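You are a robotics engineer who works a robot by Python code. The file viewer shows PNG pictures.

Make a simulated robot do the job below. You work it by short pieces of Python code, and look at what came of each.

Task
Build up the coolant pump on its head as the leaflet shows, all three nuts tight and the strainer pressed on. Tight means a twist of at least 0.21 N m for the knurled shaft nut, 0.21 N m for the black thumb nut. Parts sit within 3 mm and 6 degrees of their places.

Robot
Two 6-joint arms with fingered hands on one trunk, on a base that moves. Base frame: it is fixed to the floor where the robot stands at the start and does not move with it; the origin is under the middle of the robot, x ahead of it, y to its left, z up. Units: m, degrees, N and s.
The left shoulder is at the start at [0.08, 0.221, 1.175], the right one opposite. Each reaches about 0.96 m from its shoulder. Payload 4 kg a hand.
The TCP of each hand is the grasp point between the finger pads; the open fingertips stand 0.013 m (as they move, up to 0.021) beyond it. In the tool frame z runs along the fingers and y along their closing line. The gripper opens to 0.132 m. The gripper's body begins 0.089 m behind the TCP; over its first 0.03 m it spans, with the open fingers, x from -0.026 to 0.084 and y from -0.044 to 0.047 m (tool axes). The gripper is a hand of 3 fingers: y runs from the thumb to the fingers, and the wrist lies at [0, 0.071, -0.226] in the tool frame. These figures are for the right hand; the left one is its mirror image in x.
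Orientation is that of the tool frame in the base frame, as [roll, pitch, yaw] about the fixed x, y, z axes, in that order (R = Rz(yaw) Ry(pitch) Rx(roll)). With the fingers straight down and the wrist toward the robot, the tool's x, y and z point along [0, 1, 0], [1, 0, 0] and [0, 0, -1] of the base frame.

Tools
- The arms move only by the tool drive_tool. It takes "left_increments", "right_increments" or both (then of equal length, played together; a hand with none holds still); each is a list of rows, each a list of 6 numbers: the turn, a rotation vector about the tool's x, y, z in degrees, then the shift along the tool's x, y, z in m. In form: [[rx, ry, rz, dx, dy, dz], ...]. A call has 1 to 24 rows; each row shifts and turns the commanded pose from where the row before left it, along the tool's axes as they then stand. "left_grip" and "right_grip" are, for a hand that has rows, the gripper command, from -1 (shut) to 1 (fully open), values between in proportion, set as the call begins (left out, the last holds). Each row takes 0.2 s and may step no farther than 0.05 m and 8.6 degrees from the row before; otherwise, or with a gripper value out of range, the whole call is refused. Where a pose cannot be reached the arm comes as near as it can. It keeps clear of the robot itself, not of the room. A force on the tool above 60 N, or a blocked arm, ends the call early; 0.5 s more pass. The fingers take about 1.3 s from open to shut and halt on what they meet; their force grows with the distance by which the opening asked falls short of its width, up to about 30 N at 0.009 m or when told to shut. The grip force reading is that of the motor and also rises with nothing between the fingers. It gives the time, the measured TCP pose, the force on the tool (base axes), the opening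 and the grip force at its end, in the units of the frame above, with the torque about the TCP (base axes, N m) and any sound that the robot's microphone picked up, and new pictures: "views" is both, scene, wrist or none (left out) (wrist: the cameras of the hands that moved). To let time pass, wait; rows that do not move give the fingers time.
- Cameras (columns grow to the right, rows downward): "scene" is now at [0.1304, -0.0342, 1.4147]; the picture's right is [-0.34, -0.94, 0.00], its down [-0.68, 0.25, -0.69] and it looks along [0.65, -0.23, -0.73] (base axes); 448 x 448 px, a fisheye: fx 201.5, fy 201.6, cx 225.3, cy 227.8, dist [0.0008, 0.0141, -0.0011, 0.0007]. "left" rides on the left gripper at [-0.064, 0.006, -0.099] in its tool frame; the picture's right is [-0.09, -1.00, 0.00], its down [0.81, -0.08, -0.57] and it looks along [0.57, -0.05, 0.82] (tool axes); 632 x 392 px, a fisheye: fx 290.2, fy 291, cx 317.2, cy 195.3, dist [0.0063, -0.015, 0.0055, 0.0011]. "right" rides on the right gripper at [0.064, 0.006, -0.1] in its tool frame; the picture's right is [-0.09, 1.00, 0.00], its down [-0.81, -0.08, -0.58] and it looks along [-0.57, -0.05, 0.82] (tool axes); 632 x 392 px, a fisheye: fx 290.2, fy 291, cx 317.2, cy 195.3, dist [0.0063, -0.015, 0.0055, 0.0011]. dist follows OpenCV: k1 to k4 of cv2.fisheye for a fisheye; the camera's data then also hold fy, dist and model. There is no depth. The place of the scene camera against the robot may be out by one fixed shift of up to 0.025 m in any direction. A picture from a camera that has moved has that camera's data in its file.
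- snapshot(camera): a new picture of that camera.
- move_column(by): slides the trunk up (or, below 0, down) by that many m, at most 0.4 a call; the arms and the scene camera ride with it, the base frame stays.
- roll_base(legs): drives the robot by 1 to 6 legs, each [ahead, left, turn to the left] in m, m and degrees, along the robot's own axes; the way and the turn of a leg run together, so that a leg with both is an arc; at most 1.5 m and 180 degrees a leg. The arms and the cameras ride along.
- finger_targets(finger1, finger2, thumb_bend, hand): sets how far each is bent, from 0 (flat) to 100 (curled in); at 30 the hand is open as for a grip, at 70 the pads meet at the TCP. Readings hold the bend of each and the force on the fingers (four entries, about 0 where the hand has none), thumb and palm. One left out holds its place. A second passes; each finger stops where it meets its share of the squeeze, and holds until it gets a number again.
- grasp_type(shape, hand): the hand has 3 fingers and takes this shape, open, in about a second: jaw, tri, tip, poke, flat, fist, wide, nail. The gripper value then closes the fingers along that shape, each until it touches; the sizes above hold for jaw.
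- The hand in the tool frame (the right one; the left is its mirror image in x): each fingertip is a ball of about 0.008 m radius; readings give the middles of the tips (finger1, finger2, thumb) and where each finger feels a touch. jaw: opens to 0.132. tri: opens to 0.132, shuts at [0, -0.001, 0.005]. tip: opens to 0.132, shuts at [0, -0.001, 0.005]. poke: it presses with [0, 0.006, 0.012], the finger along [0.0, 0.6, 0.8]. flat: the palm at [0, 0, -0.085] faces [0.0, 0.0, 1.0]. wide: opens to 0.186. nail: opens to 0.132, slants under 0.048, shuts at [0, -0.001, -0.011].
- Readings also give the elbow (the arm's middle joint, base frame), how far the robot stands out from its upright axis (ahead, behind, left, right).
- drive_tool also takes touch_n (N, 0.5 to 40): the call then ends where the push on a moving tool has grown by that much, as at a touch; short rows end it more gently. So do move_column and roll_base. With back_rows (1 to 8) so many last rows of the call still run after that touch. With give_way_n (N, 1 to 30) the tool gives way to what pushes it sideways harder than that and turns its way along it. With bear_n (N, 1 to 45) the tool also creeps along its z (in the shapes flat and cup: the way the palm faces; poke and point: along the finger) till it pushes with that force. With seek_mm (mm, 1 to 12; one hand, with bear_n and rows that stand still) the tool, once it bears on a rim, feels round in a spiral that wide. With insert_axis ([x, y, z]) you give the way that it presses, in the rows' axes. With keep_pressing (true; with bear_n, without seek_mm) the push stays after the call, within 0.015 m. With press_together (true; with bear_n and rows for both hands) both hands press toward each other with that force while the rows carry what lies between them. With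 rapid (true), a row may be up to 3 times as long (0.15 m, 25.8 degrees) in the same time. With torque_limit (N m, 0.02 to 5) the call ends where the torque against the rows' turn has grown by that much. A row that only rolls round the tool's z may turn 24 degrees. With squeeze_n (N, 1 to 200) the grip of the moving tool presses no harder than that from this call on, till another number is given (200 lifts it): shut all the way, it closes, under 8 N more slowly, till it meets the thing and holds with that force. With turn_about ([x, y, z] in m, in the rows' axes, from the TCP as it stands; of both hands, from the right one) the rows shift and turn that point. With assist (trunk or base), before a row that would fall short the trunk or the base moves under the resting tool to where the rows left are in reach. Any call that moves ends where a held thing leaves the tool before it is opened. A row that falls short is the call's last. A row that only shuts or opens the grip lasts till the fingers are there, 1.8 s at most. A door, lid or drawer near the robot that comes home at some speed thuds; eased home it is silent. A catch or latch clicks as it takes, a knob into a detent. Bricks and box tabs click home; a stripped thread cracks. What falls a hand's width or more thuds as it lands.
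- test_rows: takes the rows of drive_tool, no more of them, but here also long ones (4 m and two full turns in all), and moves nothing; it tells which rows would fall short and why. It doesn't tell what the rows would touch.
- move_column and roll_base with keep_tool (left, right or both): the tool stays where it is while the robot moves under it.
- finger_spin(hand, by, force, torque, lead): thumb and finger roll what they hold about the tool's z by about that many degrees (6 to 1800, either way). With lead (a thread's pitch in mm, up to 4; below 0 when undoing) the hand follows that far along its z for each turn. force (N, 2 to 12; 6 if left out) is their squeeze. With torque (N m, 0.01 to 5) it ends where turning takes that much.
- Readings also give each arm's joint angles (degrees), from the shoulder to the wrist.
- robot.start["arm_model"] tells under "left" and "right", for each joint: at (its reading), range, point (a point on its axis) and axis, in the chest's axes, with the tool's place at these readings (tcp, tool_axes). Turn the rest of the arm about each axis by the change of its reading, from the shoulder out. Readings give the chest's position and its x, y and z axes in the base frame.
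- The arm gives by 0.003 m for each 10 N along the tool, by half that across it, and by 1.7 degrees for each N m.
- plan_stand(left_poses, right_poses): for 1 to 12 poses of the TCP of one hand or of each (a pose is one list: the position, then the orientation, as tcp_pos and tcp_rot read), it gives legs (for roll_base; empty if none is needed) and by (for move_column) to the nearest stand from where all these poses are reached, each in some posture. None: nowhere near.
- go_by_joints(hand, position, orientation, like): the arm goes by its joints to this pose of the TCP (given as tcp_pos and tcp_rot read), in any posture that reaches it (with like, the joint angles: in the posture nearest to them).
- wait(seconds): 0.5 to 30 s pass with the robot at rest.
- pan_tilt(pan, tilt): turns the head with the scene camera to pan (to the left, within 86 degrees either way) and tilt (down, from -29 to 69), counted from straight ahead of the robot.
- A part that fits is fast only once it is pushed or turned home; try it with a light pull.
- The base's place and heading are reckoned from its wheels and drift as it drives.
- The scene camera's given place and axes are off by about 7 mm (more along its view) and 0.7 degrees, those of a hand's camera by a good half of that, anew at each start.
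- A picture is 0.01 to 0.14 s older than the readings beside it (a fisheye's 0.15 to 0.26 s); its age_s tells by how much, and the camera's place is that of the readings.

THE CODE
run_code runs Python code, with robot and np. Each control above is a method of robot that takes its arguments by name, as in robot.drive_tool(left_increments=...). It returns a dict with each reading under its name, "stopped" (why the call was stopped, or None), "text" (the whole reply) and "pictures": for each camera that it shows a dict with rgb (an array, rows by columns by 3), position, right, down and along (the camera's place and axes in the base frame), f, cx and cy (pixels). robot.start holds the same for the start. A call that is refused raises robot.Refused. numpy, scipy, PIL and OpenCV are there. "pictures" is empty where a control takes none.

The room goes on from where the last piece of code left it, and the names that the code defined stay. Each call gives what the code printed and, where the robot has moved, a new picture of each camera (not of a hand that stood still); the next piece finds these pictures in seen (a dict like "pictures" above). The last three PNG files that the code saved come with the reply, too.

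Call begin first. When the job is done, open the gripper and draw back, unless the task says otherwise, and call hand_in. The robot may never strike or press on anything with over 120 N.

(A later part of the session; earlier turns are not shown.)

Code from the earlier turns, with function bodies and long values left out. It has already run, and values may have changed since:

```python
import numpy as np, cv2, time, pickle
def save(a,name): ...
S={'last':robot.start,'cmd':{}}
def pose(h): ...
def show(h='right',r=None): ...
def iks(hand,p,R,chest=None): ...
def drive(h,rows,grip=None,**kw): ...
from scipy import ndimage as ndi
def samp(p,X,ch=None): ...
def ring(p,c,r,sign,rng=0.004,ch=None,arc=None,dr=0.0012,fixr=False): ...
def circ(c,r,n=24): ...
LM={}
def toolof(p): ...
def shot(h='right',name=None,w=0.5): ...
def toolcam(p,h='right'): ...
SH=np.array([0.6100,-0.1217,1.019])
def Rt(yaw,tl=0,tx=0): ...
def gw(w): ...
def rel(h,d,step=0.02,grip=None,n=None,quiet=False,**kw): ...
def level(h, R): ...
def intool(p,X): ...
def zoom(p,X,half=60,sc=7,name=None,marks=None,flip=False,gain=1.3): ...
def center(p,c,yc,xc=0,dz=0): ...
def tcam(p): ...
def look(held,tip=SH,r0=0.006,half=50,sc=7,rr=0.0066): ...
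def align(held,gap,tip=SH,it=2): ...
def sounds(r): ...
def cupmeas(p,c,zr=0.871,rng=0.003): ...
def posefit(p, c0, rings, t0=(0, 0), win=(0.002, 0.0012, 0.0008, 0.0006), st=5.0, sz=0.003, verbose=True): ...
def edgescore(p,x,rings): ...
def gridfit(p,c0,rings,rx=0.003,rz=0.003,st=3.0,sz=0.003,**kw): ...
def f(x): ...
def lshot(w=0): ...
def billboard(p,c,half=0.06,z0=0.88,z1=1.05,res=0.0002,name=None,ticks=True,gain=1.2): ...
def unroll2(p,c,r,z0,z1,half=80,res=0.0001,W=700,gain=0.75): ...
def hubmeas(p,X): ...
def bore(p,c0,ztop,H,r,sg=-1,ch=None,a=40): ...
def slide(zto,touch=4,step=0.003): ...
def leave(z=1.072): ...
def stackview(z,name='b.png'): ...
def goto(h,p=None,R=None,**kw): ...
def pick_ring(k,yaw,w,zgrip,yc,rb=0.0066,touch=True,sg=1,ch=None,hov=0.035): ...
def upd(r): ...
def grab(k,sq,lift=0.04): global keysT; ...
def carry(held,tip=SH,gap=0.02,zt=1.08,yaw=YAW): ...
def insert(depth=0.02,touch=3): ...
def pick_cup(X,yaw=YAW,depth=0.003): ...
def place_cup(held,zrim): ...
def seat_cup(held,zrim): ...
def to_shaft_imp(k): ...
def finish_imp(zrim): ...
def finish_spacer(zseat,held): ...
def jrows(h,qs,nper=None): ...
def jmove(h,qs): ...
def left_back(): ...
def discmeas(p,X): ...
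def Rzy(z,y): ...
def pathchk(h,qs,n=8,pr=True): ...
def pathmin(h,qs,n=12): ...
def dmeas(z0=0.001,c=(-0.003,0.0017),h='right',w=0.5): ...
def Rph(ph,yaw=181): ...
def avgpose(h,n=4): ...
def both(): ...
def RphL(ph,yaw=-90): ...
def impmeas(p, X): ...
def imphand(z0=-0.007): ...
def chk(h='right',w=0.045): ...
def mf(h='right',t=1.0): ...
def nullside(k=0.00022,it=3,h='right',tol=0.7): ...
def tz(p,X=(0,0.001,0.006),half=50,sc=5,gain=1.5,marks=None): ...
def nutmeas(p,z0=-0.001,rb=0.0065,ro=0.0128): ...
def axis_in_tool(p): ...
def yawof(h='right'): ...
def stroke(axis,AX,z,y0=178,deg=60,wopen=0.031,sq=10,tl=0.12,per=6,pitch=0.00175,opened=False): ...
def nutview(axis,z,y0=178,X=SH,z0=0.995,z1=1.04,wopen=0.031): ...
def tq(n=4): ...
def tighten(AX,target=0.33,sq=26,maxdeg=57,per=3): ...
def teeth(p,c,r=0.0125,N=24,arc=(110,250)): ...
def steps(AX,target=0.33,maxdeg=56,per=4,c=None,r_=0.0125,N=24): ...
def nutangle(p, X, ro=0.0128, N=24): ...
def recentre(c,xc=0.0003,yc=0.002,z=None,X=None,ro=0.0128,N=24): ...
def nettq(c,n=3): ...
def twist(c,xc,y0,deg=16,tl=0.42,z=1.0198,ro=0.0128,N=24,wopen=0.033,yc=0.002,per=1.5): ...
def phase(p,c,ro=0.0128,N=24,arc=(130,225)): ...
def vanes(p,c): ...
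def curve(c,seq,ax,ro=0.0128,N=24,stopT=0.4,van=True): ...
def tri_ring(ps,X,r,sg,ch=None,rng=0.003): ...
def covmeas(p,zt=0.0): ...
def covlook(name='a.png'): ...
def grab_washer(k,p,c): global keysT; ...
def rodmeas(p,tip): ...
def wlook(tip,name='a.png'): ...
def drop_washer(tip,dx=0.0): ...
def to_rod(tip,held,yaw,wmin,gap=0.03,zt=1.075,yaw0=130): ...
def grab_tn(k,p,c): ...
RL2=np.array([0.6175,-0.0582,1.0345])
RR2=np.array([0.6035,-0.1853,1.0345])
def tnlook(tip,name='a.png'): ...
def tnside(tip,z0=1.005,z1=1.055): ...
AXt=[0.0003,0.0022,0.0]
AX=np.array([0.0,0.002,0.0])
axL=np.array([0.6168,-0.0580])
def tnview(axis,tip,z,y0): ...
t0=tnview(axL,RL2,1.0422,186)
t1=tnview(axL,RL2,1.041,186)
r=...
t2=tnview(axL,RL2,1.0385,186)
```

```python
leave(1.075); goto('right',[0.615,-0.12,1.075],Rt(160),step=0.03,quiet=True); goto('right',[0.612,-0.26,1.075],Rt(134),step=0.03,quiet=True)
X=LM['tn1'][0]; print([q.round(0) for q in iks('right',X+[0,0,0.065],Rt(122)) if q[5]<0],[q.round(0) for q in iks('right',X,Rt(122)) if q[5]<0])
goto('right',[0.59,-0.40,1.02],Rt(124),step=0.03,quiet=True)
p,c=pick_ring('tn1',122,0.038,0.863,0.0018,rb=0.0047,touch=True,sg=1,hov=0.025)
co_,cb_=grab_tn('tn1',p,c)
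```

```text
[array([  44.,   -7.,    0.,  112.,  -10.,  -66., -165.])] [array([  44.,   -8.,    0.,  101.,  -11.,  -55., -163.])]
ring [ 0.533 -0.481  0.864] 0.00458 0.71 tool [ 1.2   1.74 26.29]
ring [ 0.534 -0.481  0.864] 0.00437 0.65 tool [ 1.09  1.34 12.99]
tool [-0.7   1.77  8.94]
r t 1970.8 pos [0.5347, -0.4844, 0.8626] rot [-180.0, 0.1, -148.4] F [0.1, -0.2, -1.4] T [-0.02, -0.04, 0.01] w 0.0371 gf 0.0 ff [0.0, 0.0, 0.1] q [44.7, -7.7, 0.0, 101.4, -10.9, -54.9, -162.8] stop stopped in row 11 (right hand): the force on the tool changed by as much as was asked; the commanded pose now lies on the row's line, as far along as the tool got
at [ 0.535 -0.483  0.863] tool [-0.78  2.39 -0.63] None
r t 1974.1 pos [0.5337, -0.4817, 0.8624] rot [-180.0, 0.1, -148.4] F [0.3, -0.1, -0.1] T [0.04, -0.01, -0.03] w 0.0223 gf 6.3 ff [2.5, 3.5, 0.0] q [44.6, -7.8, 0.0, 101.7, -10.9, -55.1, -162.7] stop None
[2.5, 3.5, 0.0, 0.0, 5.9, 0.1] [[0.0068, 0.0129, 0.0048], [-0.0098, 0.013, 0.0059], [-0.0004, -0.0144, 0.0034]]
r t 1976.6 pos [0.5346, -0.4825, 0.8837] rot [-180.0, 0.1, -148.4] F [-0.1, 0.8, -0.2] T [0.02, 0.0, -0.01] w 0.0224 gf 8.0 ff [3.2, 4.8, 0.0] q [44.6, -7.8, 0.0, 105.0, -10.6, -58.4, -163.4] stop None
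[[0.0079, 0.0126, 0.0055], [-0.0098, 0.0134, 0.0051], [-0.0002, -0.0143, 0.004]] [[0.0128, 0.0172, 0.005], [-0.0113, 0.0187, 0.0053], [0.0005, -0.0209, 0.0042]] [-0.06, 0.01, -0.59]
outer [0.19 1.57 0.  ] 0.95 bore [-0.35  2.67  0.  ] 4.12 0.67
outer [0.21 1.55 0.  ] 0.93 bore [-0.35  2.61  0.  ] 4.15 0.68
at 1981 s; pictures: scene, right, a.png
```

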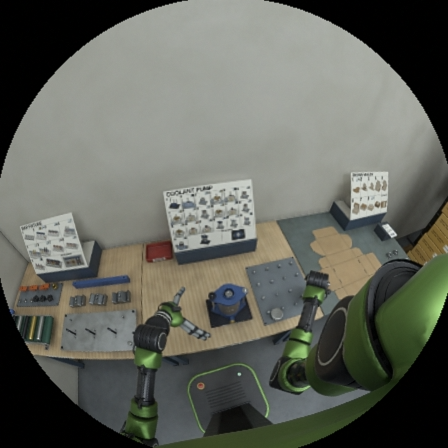

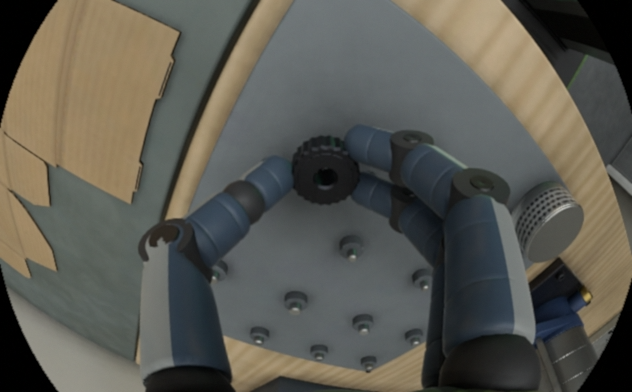

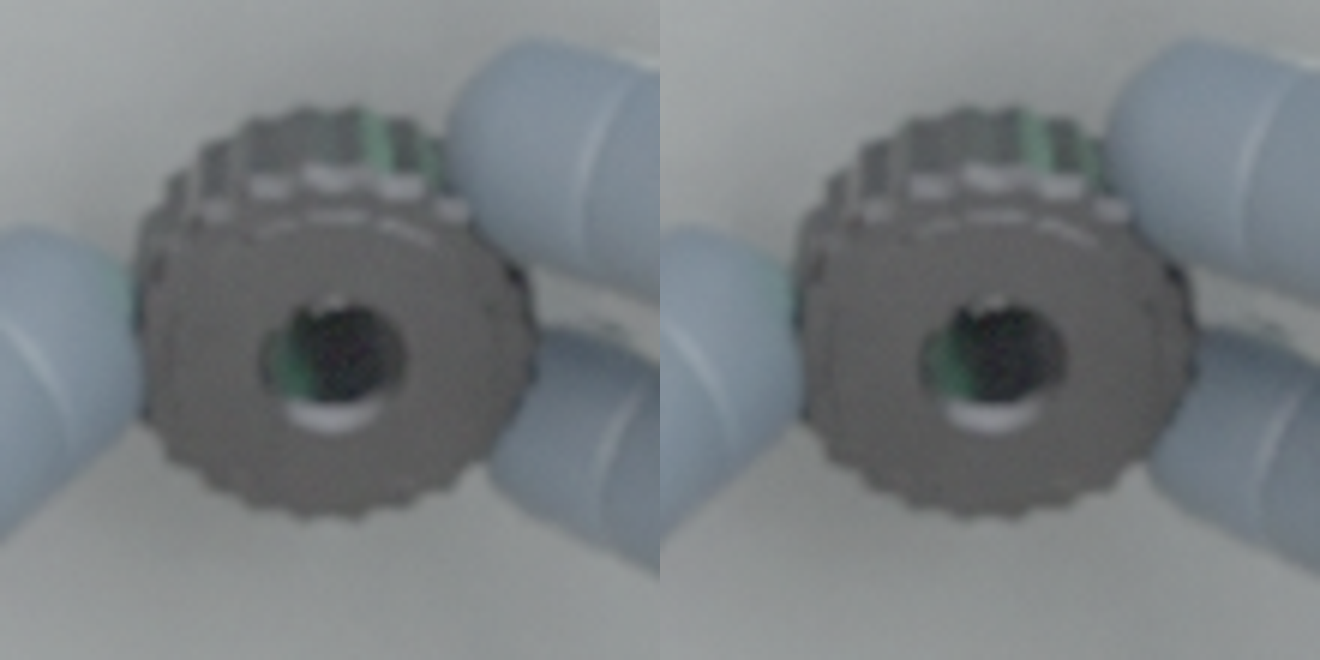

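```python
held=np.array([-0.0003,0.0017,0.0155])
to_rod(RR2,held,158,0.019,gap=0.028,zt=1.08,yaw0=122)
p=tnlook(RR2)
yaw=np.degrees(np.arctan2(*toolof(p)[1][1::-1,0]))
c,rr,q=ring(p,[RR2[0],RR2[1],1.0208],0.0108,-1,0.002,arc=yaw+np.arange(-100,101,4),fixr=True); print('washer',c*1000,q,intool(p,c)*1000)
```

```text
r t 1991.0 pos [0.6064, -0.1846, 1.0762] rot [-179.8, 0.0, -112.2] F [-0.1, 0.3, -0.2] T [-0.03, 0.02, 0.02] w 0.0214 gf 7.8 ff [3.3, 4.5, 0.0] q [-6.3, -5.8, 0.0, 137.1, -18.2, -94.6, -158.6] stop None
rod by map in tool [ 1.93  2.99 41.57]
washer [ 603.728 -185.062 1020.8  ] 0.8627450980392157 [ 1.606  2.886 55.273]
at 1991 s; pictures: scene, right, a.png
```

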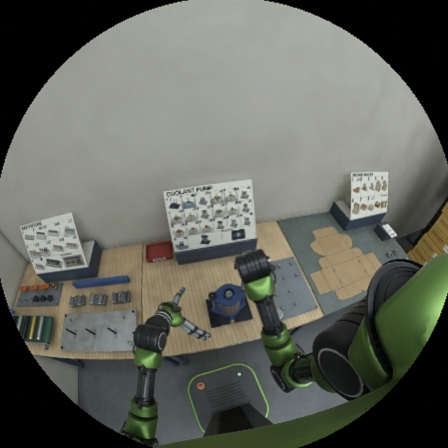

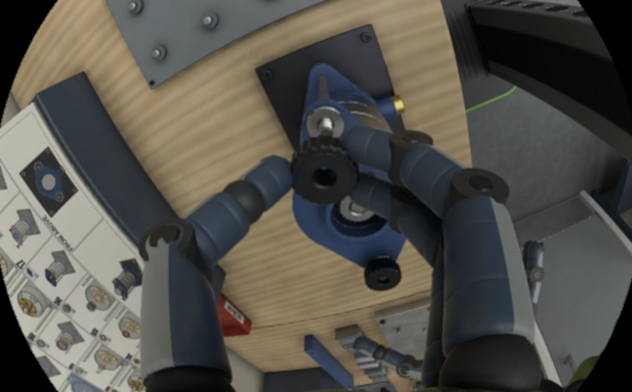

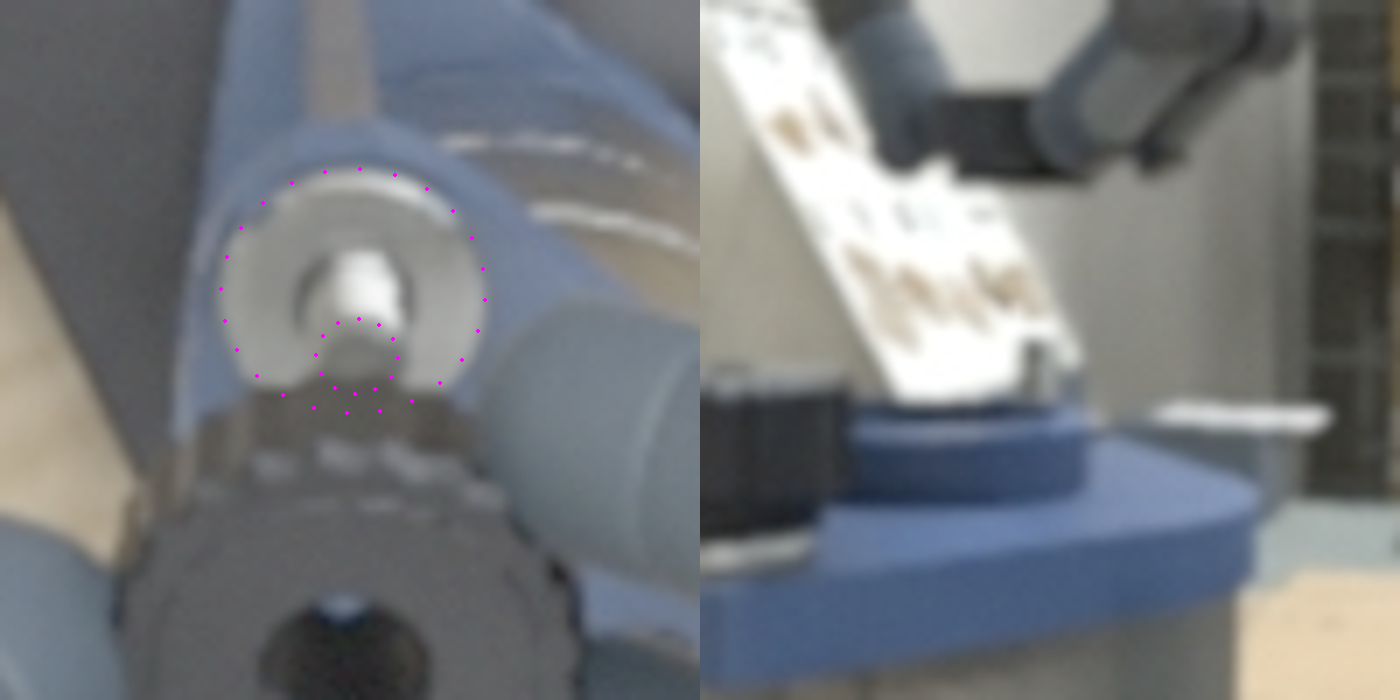

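```python
P,R=toolof(p); d=R@[0.0018,0.001,0]; d[2]=RR2[2]+0.009+held[2]-P[2]; rel('right',d,step=0.007)
p=tnlook(RR2,'b.png')
c,rr,q=ring(p,[RR2[0],RR2[1],1.0208],0.0108,-1,0.002,arc=yaw+np.arange(-80,61,4),fixr=True); e=intool(p,c); print('washer',c*1000,q,e*1000)
P,R=toolof(p); em=intool(p,RR2); ee=((e+em)/2 if q>0.6 else em)-held; d=R@[ee[0],ee[1],0]; d[2]=-0.006; print(d*1000); rel('right',d,step=0.003,quiet=True)
p=tnlook(RR2,'c.png')
r=rel('right',[0,0,-0.013],step=0.0007,touch_n=2.5); print(mf()); p=tnlook(RR2)
```

```text
r t 1992.6 pos [0.6043, -0.1865, 1.058] rot [-179.9, -0.1, -112.3] F [0.2, 0.0, -0.4] T [-0.01, -0.03, -0.02] w 0.0214 gf 7.5 ff [3.3, 4.4, 0.0] q [-6.2, -7.9, 0.0, 135.7, -18.1, -91.3, -157.6] stop None
rod by map in tool [-0.39  1.51 24.08]
washer [ 603.593 -185.763 1020.8  ] 1.0 [-0.01   1.253 37.783]
[ 0.258 -0.211 -6.   ]
rod by map in tool [-1.54  2.69 18.76]
r t 1998.0 pos [0.605, -0.1868, 1.0439] rot [180.0, -0.1, -112.3] F [-1.7, 0.3, -0.4] T [0.03, 0.01, 0.02] w 0.0212 gf 8.5 ff [4.3, 4.5, 0.1] q [-6.0, -9.1, 0.0, 134.0, -18.0, -88.5, -156.8] stop stopped in row 15 (right hand): the force on the tool changed by as much as was asked; the commanded pose now lies on the row's line, as far along as the tool got
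[-1.91 -0.12 -1.4 ]
rod by map in tool [-0.6   2.1   9.28]
at 2000 s; pictures: scene, right, b.png, c.png, a.png
```

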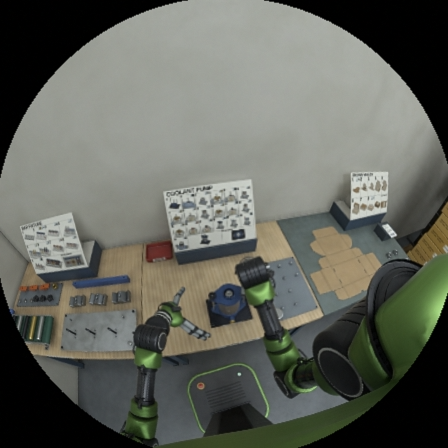

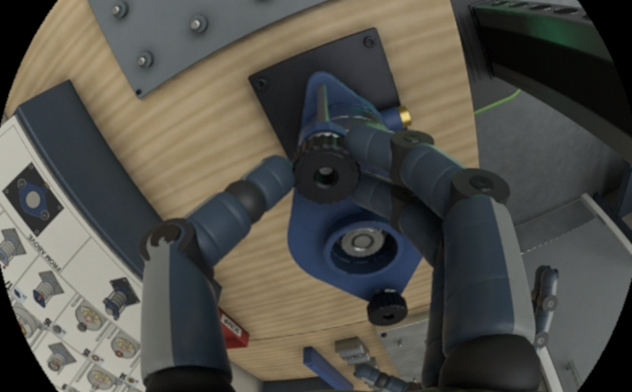

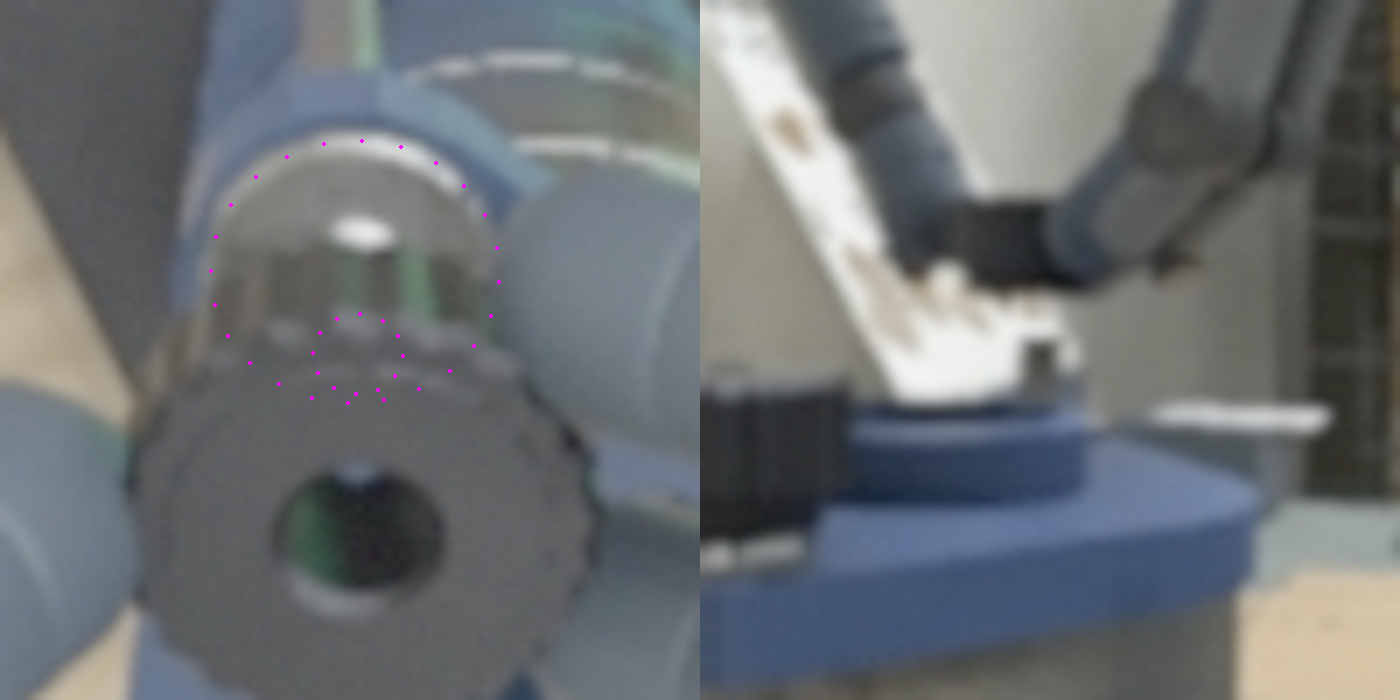

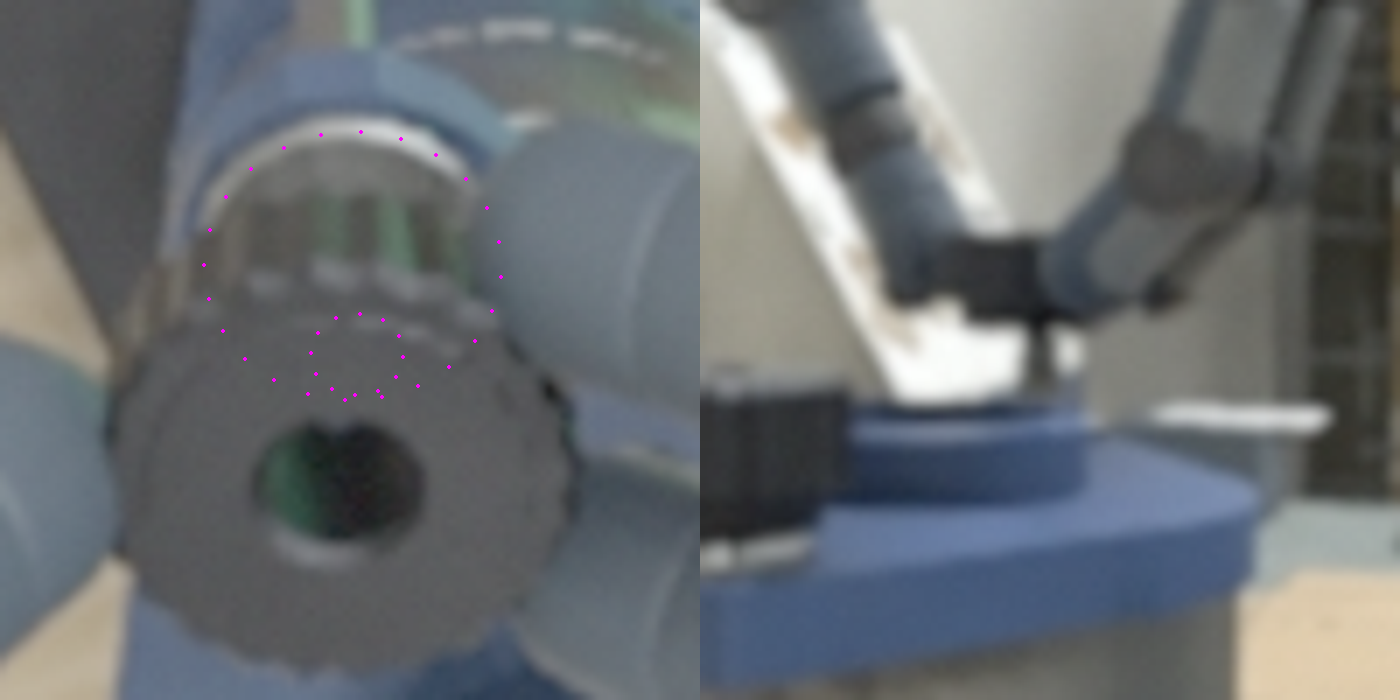

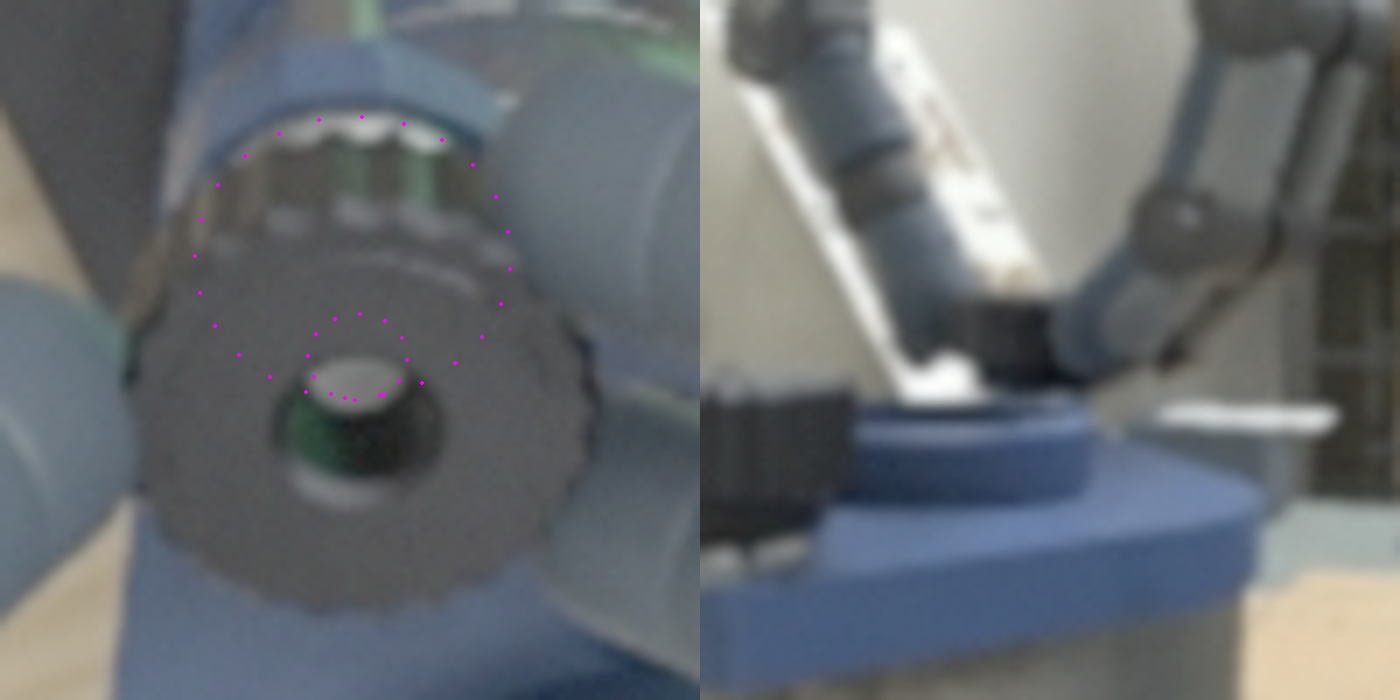

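```python
nullside(k=0.0003)
r=rel('right',[0,0,-0.006],step=0.0006,touch_n=3.5); print(mf())
nullside(k=0.0003,it=2,tol=1.2)
r=drive('right',[[0,0,5,0,0,0.00002]]*8+[[0]*6]*2,turn_about=[0,0.0018,0],torque_limit=0.15); show(); print(r.get('right_mean force'))
r=rel('right',[0,0,0.002],step=0.0005,touch_n=3); print('pull',mf())
```

```text
F [-2.94  0.14 -1.3 ] [ 0.605 -0.187  1.044]
F [-1.35 -0.04 -1.29] [ 0.605 -0.187  1.044]
F [-1.3  -0.43 -0.96] [ 0.605 -0.187  1.044]
r t 2005.0 pos [0.6045, -0.1866, 1.0448] rot [-179.9, 0.0, -112.2] F [0.1, 1.2, -0.1] T [-0.02, 0.0, 0.04] w 0.021 gf 8.0 ff [3.6, 4.8, 0.1] q [-6.0, -9.3, 0.0, 134.2, -17.9, -88.4, -156.9] stop stopped in row 5 (right hand): the force on the tool changed by as much as was asked; the commanded pose now lies on the row's line, as far along as the tool got
[0.62 0.86 0.09]
F [ 0.85  1.03 -0.12] [ 0.605 -0.187  1.045]
F [0.22 0.18 1.27] [ 0.605 -0.186  1.045]
r t 2010.7 pos [0.6037, -0.1863, 1.0441] rot [-179.9, 0.1, -152.1] F [1.0, 0.2, -1.1] T [0.0, 0.0, 0.03] w 0.0211 gf 8.0 ff [3.5, 4.5, 0.0] q [-11.9, -3.7, 0.0, 128.6, -40.4, -107.1, -124.3] stop None
[0.65, -0.74, -0.52]
r t 2011.9 pos [0.6038, -0.1865, 1.0445] rot [180.0, 0.0, -152.1] F [1.1, -0.7, -3.7] T [0.02, -0.01, 0.02] w 0.0209 gf 8.3 ff [3.9, 4.2, 0.0] q [-11.9, -3.6, 0.0, 128.7, -40.5, -107.3, -124.3] stop None
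pull [ 0.55  0.99 -3.97]
at 2013 s; pictures: scene, right
```

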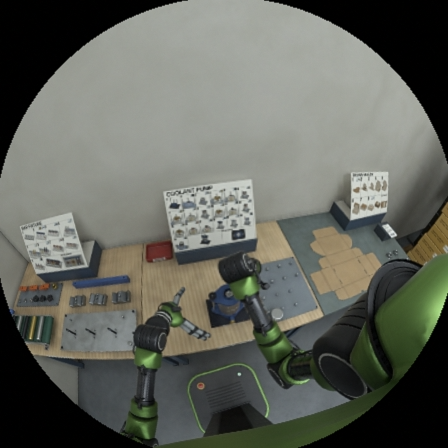

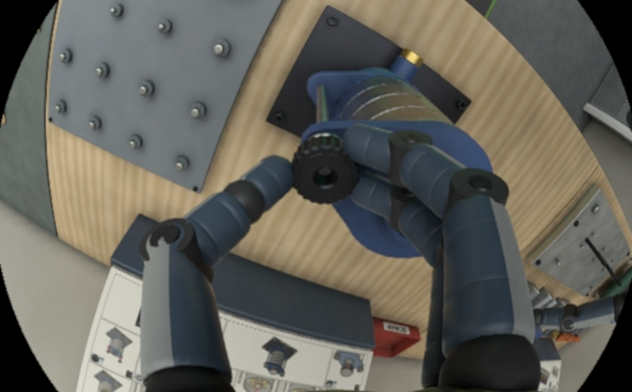

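```python
rel('right',[0,0,-0.0015],quiet=True)
axR=np.array([0.6033,-0.1852])
u0=tnview(axR,RR2,1.043,170)
for i in range(20):
    r=stroke(axR,AX,1.043-0.00019*i,y0=170,deg=54,wopen=0.036,sq=9,tl=0.14,pitch=0.00125,opened=(i==0))
    if r['stopped']: break
u1=tnview(axR,RR2,1.039,170); save(np.hstack([u0,u1]),'b.png')
```

```text
turned 54 w 0.023 0.0229 F0 [-0.2, -0.2, 0.2] z 1.0423 F [-1.84, -0.16, -0.5] T [0.02, -0.02, 0.03] None
turned 54 w 0.023 0.0227 F0 [-0.6, -0.3, -0.8] z 1.0406 F [-2.49, 1.25, 0.36] T [0.04, 0.03, 0.05] None
turned 54 w 0.0237 0.022 F0 [0.0, 0.6, 0.0] z 1.0416 F [-1.39, -0.62, -0.07] T [0.02, 0.0, 0.04] None
turned 54 w 0.022 0.021 F0 [-0.9, 0.5, 0.3] z 1.0418 F [2.41, -0.31, 0.07] T [0.0, 0.01, 0.02] None
turned 54 w 0.023 0.0233 F0 [0.4, 0.8, -0.5] z 1.0414 F [1.04, 0.34, -0.18] T [0.03, 0.02, 0.0] None
turned 54 w 0.0224 0.0225 F0 [-0.4, 1.2, 0.3] z 1.0418 F [-2.04, 1.14, 0.15] T [-0.01, 0.01, 0.02] None
turned 54 w 0.0223 0.0222 F0 [0.3, -0.3, 0.1] z 1.0408 F [3.71, 0.96, 0.05] T [-0.02, -0.04, 0.06] None
turned 54 w 0.0235 0.0236 F0 [-0.2, 1.0, -0.1] z 1.0415 F [1.8, -0.68, 0.28] T [0.02, -0.04, 0.03] None
turned 54 w 0.0241 0.0237 F0 [0.2, 0.2, -0.2] z 1.0402 F [2.55, 0.16, 0.0] T [0.03, 0.0, 0.01] None
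turned 54 w 0.0234 0.0215 F0 [-0.5, -0.2, -0.5] z 1.041 F [0.22, 0.98, -0.04] T [0.03, -0.01, 0.04] None
turned 54 w 0.0239 0.0226 F0 [-0.7, 0.9, -0.7] z 1.0414 F [0.6, 1.54, 0.14] T [0.07, -0.02, 0.03] None
turned 54 w 0.0214 0.0226 F0 [0.8, -0.5, 0.4] z 1.0387 F [-1.18, -0.65, 0.26] T [0.01, -0.01, 0.06] None
turned 54 w 0.023 0.0227 F0 [0.1, -0.5, -0.1] z 1.0403 F [-3.03, 2.1, 0.39] T [0.05, 0.02, 0.04] None
turned 54 w 0.0236 0.0232 F0 [-0.2, 0.6, 0.2] z 1.0402 F [3.63, 0.65, 0.56] T [0.02, -0.02, 0.0] None
turned 54 w 0.0225 0.0225 F0 [0.9, -0.3, 0.8] z 1.0397 F [1.21, 0.02, 0.11] T [0.03, 0.0, 0.04] None
turned 54 w 0.0237 0.0237 F0 [-0.1, 0.1, 0.4] z 1.0387 F [-2.48, -1.82, -0.42] T [0.02, 0.0, 0.03] None
turned 54 w 0.0226 0.0226 F0 [-0.6, 0.0, -0.1] z 1.0404 F [0.79, -2.2, 0.02] T [-0.01, -0.03, 0.07] None
turned 54 w 0.0223 0.0214 F0 [0.0, -0.4, 0.8] z 1.0412 F [-0.18, 0.09, -0.21] T [0.01, -0.03, 0.0] None
turned 54 w 0.0223 0.0222 F0 [0.4, -0.1, -0.6] z 1.0379 F [1.17, 1.84, 0.06] T [0.04, -0.01, 0.0] None
turned 54 w 0.0245 0.0235 F0 [-0.1, -0.2, 1.4] z 1.0399 F [-0.49, 1.54, -0.08] T [0.02, 0.03, 0.07] None
at 2177 s; pictures: scene, right, b.png
```

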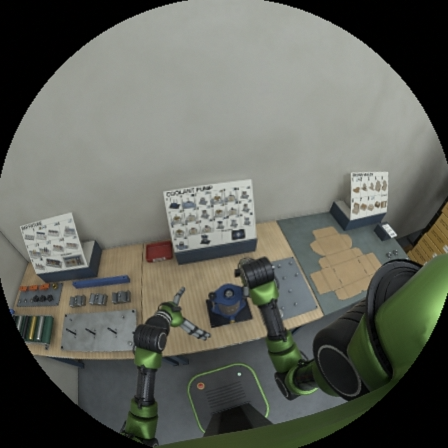

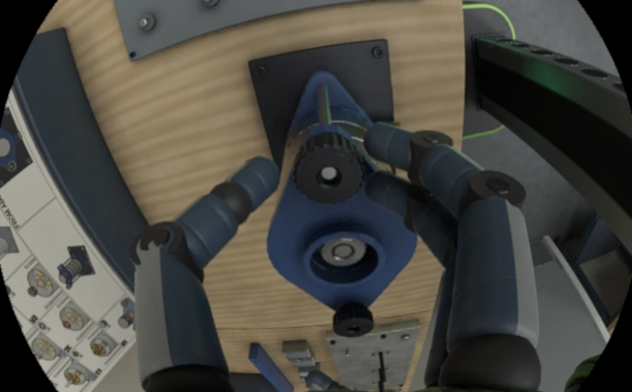

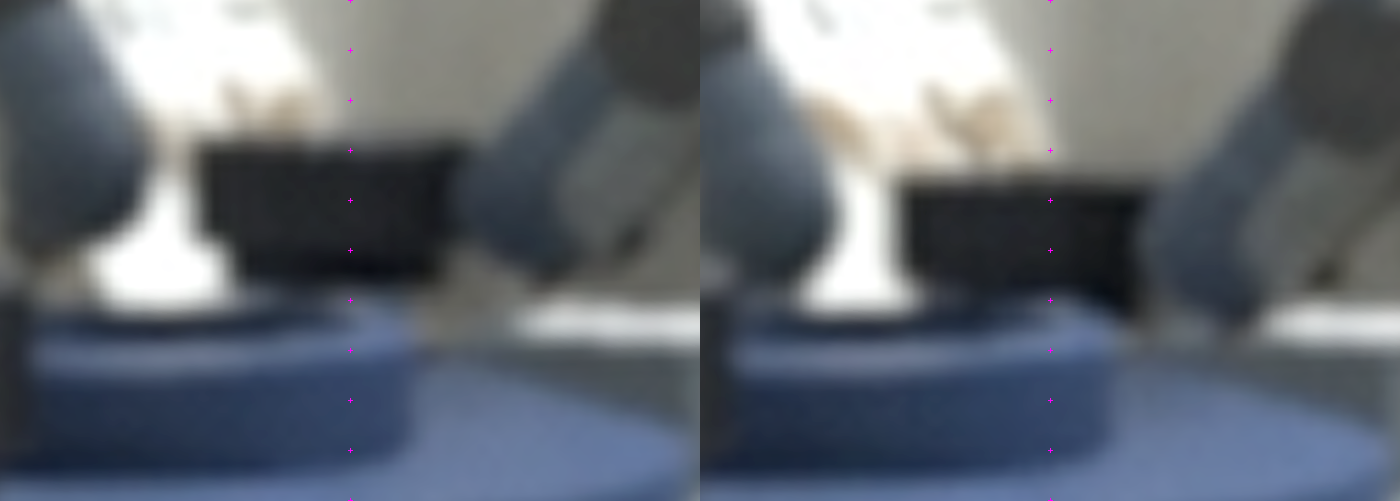

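```python
SIDE={'R':dict(ax=axR,tip=RR2,y0=170,deg=48,tot=1120),'L':dict(ax=axL,tip=RL2,y0=186,deg=54,tot=1120)}; cur='R'
def zfor(s): return max(1.0385-(SIDE[s]['tot']-1120)/360*0.00125,1.0362)
def switch(s):
    global cur
    if s==cur: return
    d=SIDE[s]; leave(1.06); R=Rt(d['y0']-4)
    goto('right',np.r_[d['ax']-(R@AX)[:2],1.06],R,step=0.03,quiet=True); upd(robot.wait(seconds=0.5))
    P,_=pose('right'); rel('right',np.r_[d['ax']-(R@AX)[:2],zfor(s)]-P,step=0.004,touch_n=4,quiet=True)
    if S['last']['stopped']: raise RuntimeError(S['last']['stopped'])
    cur=s
def run(s,n,sq=12,tl=0.16):
    switch(s); d=SIDE[s]; stop=False
    for i in range(n):
        r=stroke(d['ax'],AX,zfor(s),y0=d['y0'],deg=d['deg'],wopen=0.036,sq=sq,tl=tl,pitch=0.00125,opened=(i==0)); t=d['y0']-yawof(); d['tot']+=t
        T=tq(3); print('   ',s,'total %.0f'%d['tot'],'T %.3f'%T)
        if r['stopped'] or T>0.12: stop=True; break
    v=tnview(d['ax'],d['tip'],zfor(s),d['y0']); return stop,v
def wide(): return billboard(lshot(0.5),SH,z0=0.985,z1=1.05,res=0.00013)
w0=wide()
st,u2=run('R',6); w1=wide()
st,t3=run('L',5); w2=wide()
save(np.vstack([np.hstack([u1,u2]),np.hstack([t2,t3])]),'b.png')
```

```text
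turned 48 w 0.0214 0.0215 F0 [0.1, -0.6, 0.2] z 1.0391 F [2.28, -2.02, -0.04] T [0.01, -0.02, 0.06] None
    R total 1168 T 0.057
turned 48 w 0.0219 0.0215 F0 [1.8, 1.0, 0.5] z 1.0384 F [2.71, 0.07, -0.06] T [0.06, 0.01, 0.06] None
    R total 1216 T 0.020
turned 48 w 0.0227 0.0221 F0 [-0.7, 0.3, 0.2] z 1.0382 F [1.42, -0.3, 0.01] T [-0.01, -0.03, 0.04] None
    R total 1264 T 0.020
turned 48 w 0.0226 0.0215 F0 [0.8, -0.4, -0.9] z 1.0379 F [-0.48, 1.4, 1.29] T [0.02, -0.03, 0.04] None
    R total 1312 T 0.020
turned 48 w 0.0211 0.0217 F0 [-1.4, -0.4, -0.6] z 1.0368 F [0.37, -1.62, -0.11] T [-0.01, 0.04, 0.04] None
    R total 1360 T 0.023
turned 48 w 0.0228 0.0226 F0 [-1.3, -0.6, 0.9] z 1.0366 F [-0.97, -0.81, -0.15] T [0.04, 0.02, 0.04] None
    R total 1408 T 0.037
turned 54 w 0.0233 0.0234 F0 [-0.1, 0.7, 0.5] z 1.0375 F [-0.72, -0.88, -0.33] T [0.0, 0.04, 0.05] None
    L total 1174 T 0.007
turned 54 w 0.0227 0.0224 F0 [0.1, 0.1, -0.2] z 1.0378 F [-1.53, 0.51, -0.27] T [-0.01, 0.0, 0.04] None
    L total 1228 T 0.050
turned 54 w 0.0218 0.0223 F0 [0.4, 0.3, 0.0] z 1.0381 F [-0.15, 1.0, -0.13] T [0.04, -0.03, 0.01] None
    L total 1282 T 0.037
turned 54 w 0.0224 0.021 F0 [-1.3, 0.6, -0.5] z 1.0366 F [2.65, 0.75, -0.11] T [-0.01, -0.01, 0.04] None
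    L total 1336 T 0.023
turned 54 w 0.0216 0.0223 F0 [-0.6, -0.2, 0.8] z 1.0351 F [-0.98, -0.9, 0.12] T [0.01, 0.06, 0.04] None
    L total 1390 T 0.033
at 2286 s; pictures: scene, right, b.png
```

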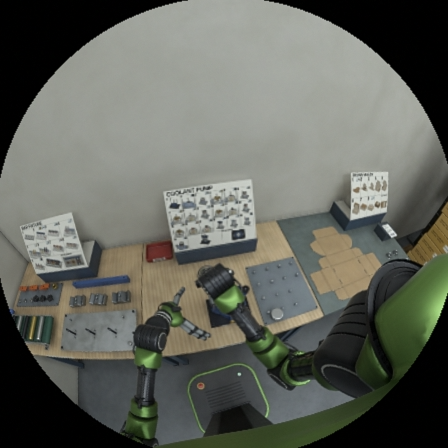

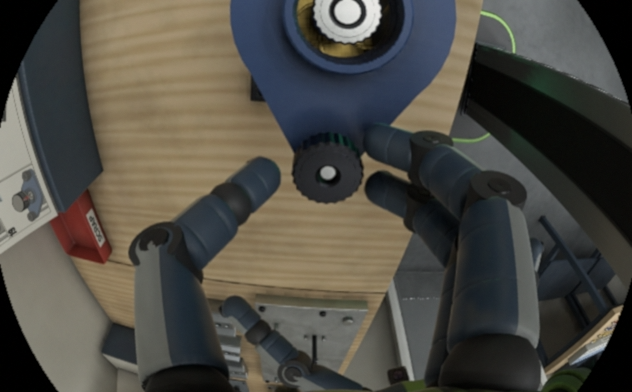

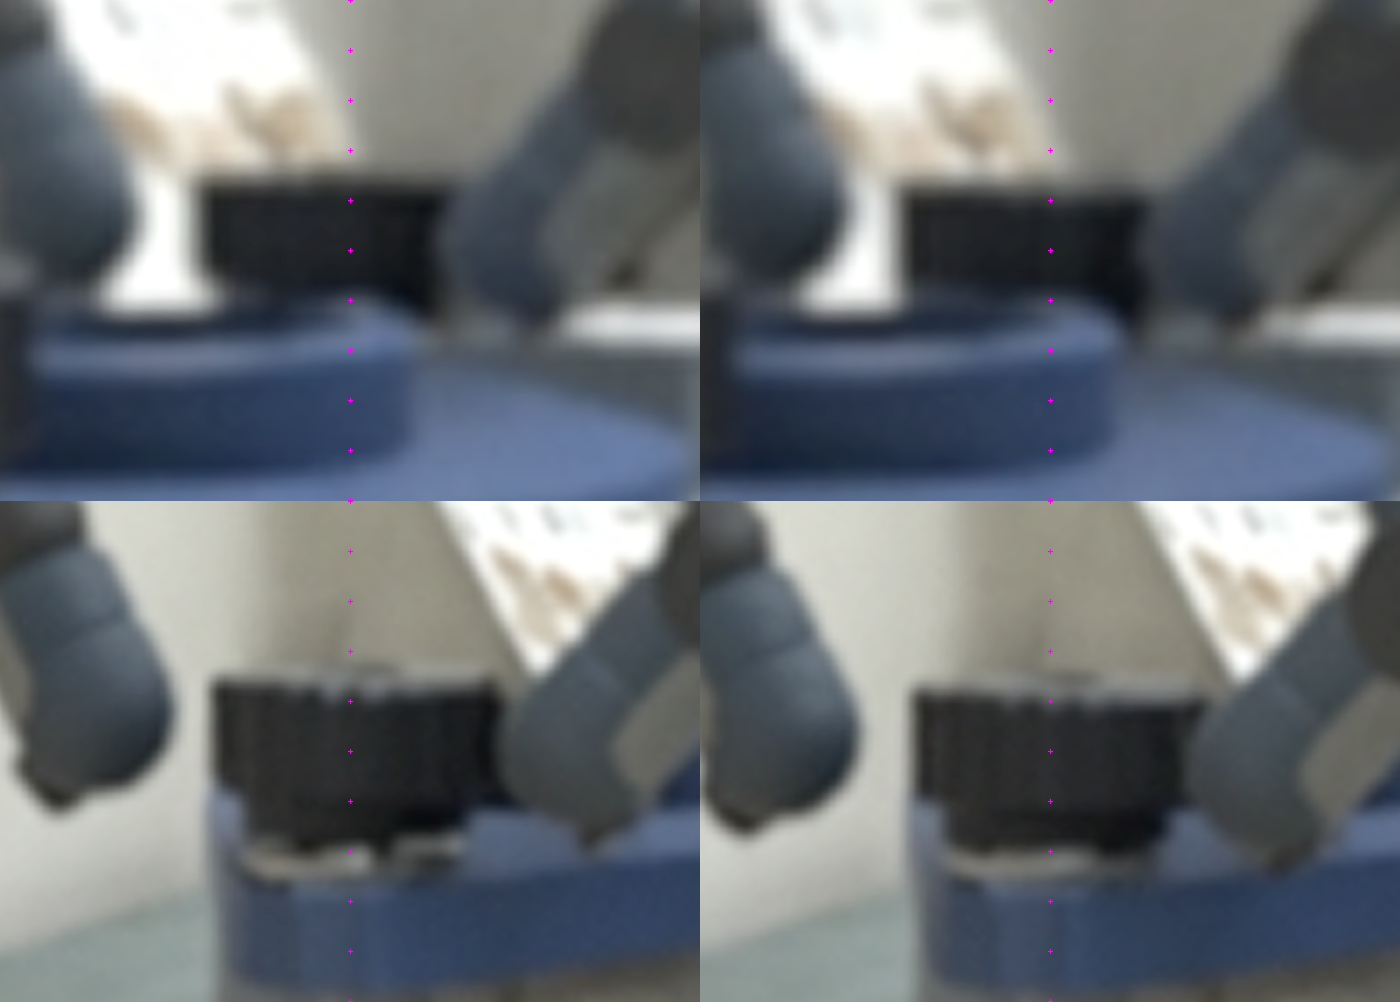

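```python
done={'L':False,'R':False}; V={}
for s in ['L','R','L','R']:
    if not done[s]: done[s],V[s]=run(s,2,sq=16)
    if done['L'] and done['R']: break
print(done); save(np.vstack([np.hstack([u2,V['R']]),np.hstack([t3,V['L']])]),'b.png')
```

```text
turned 54 w 0.0246 0.0241 F0 [0.7, 0.5, 1.0] z 1.0375 F [-3.19, -1.6, 0.45] T [0.0, 0.05, 0.09] None
    L total 1444 T 0.073
turned 54 w 0.0211 0.0212 F0 [0.1, 0.2, 0.7] z 1.0369 F [2.85, -2.62, 0.35] T [0.0, 0.02, 0.13] None
    L total 1498 T 0.153
turned 48 w 0.0225 0.0225 F0 [0.6, -0.5, -0.3] z 1.0358 F [-1.44, -1.19, -0.06] T [0.01, -0.01, 0.11] None
    R total 1455 T 0.093
turned 48 w 0.0217 0.022 F0 [1.0, 0.2, 0.6] z 1.0366 F [2.89, -3.27, -0.06] T [0.0, -0.03, 0.16] None
    R total 1503 T 0.150
{'L': True, 'R': True}
at 2335 s; pictures: scene, right, b.png
```

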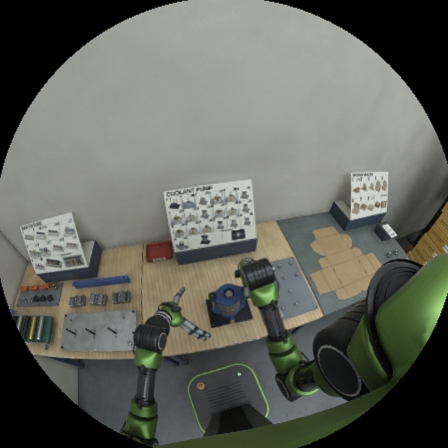

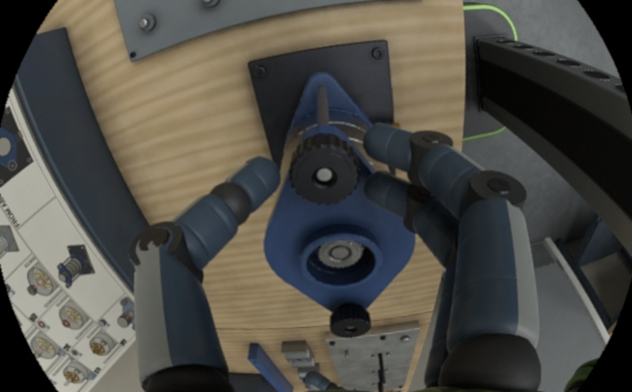

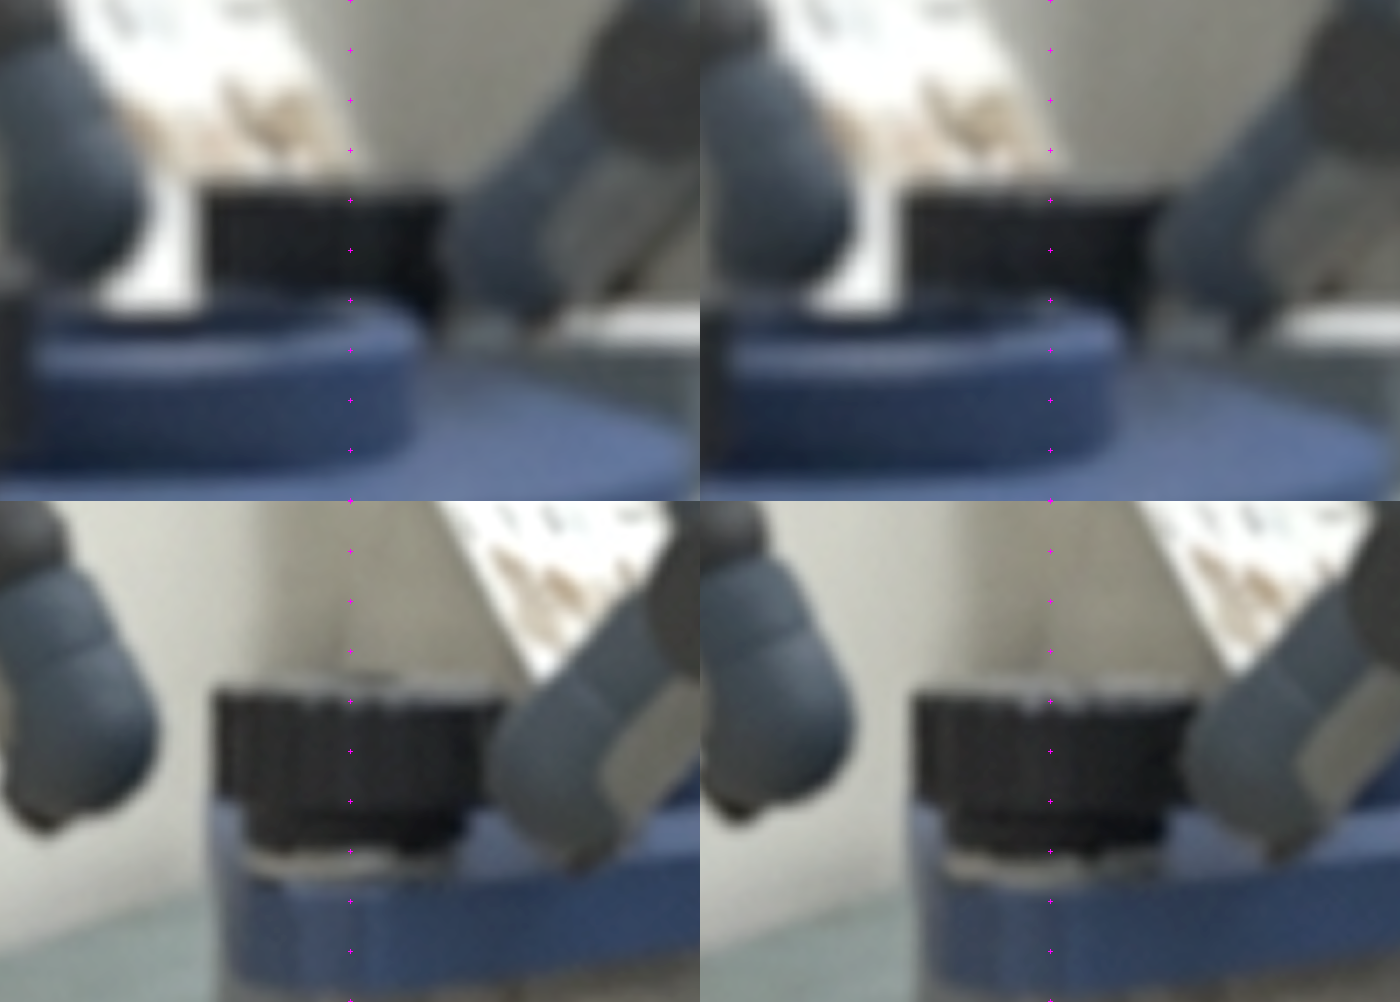

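```python
def phase(p,c,ro=0.0128,N=24,arc=(130,225)):
    sg=-1 if ro<0.0135 else 1
    yaw=np.degrees(np.arctan2(*toolof(p)[1][1::-1,0]))
    c2,rr,q=ring(p,c,ro,sg,0.003,arc=yaw+np.arange(110,241,4),fixr=True)
    a=np.radians(yaw+np.arange(arc[0],arc[1],0.5)); I=np.mean([samp(p,c2+np.stack([r_*np.cos(a),r_*np.sin(a),0*a],1)) for r_ in (ro-0.0003,ro,ro+0.0003)],0)
    I=-sg*(I-ndi.gaussian_filter1d(I,20)); z=(I*np.hanning(len(I))*np.exp(-1j*N*a)).sum()/len(a)
    return np.degrees(-np.angle(z))/N,abs(z),c2
cR=np.r_[axR,1.0358]; p=shot()
print([(N,np.round(phase(p,cR,0.0142,N,arc=(115,245))[:2],1)) for N in (18,20,22,24,26,28)])
c2=phase(p,cR,0.0142)[2]; print(c2*1000,intool(p,c2)*1000)
save(zoom(p,c2,50,8,gain=2,marks=circ(c2,0.0142,48)),'a.png')
```

```text
[(18, array([9.7, 0.2])), (20, array([-2.8,  0.1])), (22, array([-1.1,  0.5])), (24, array([5.3, 0.7])), (26, array([-3.7,  0.4])), (28, array([0. , 0.2]))]
[ 603.489 -184.101 1035.8  ] [-2.458  1.636  2.749]
at 2336 s; pictures: scene, a.png
```

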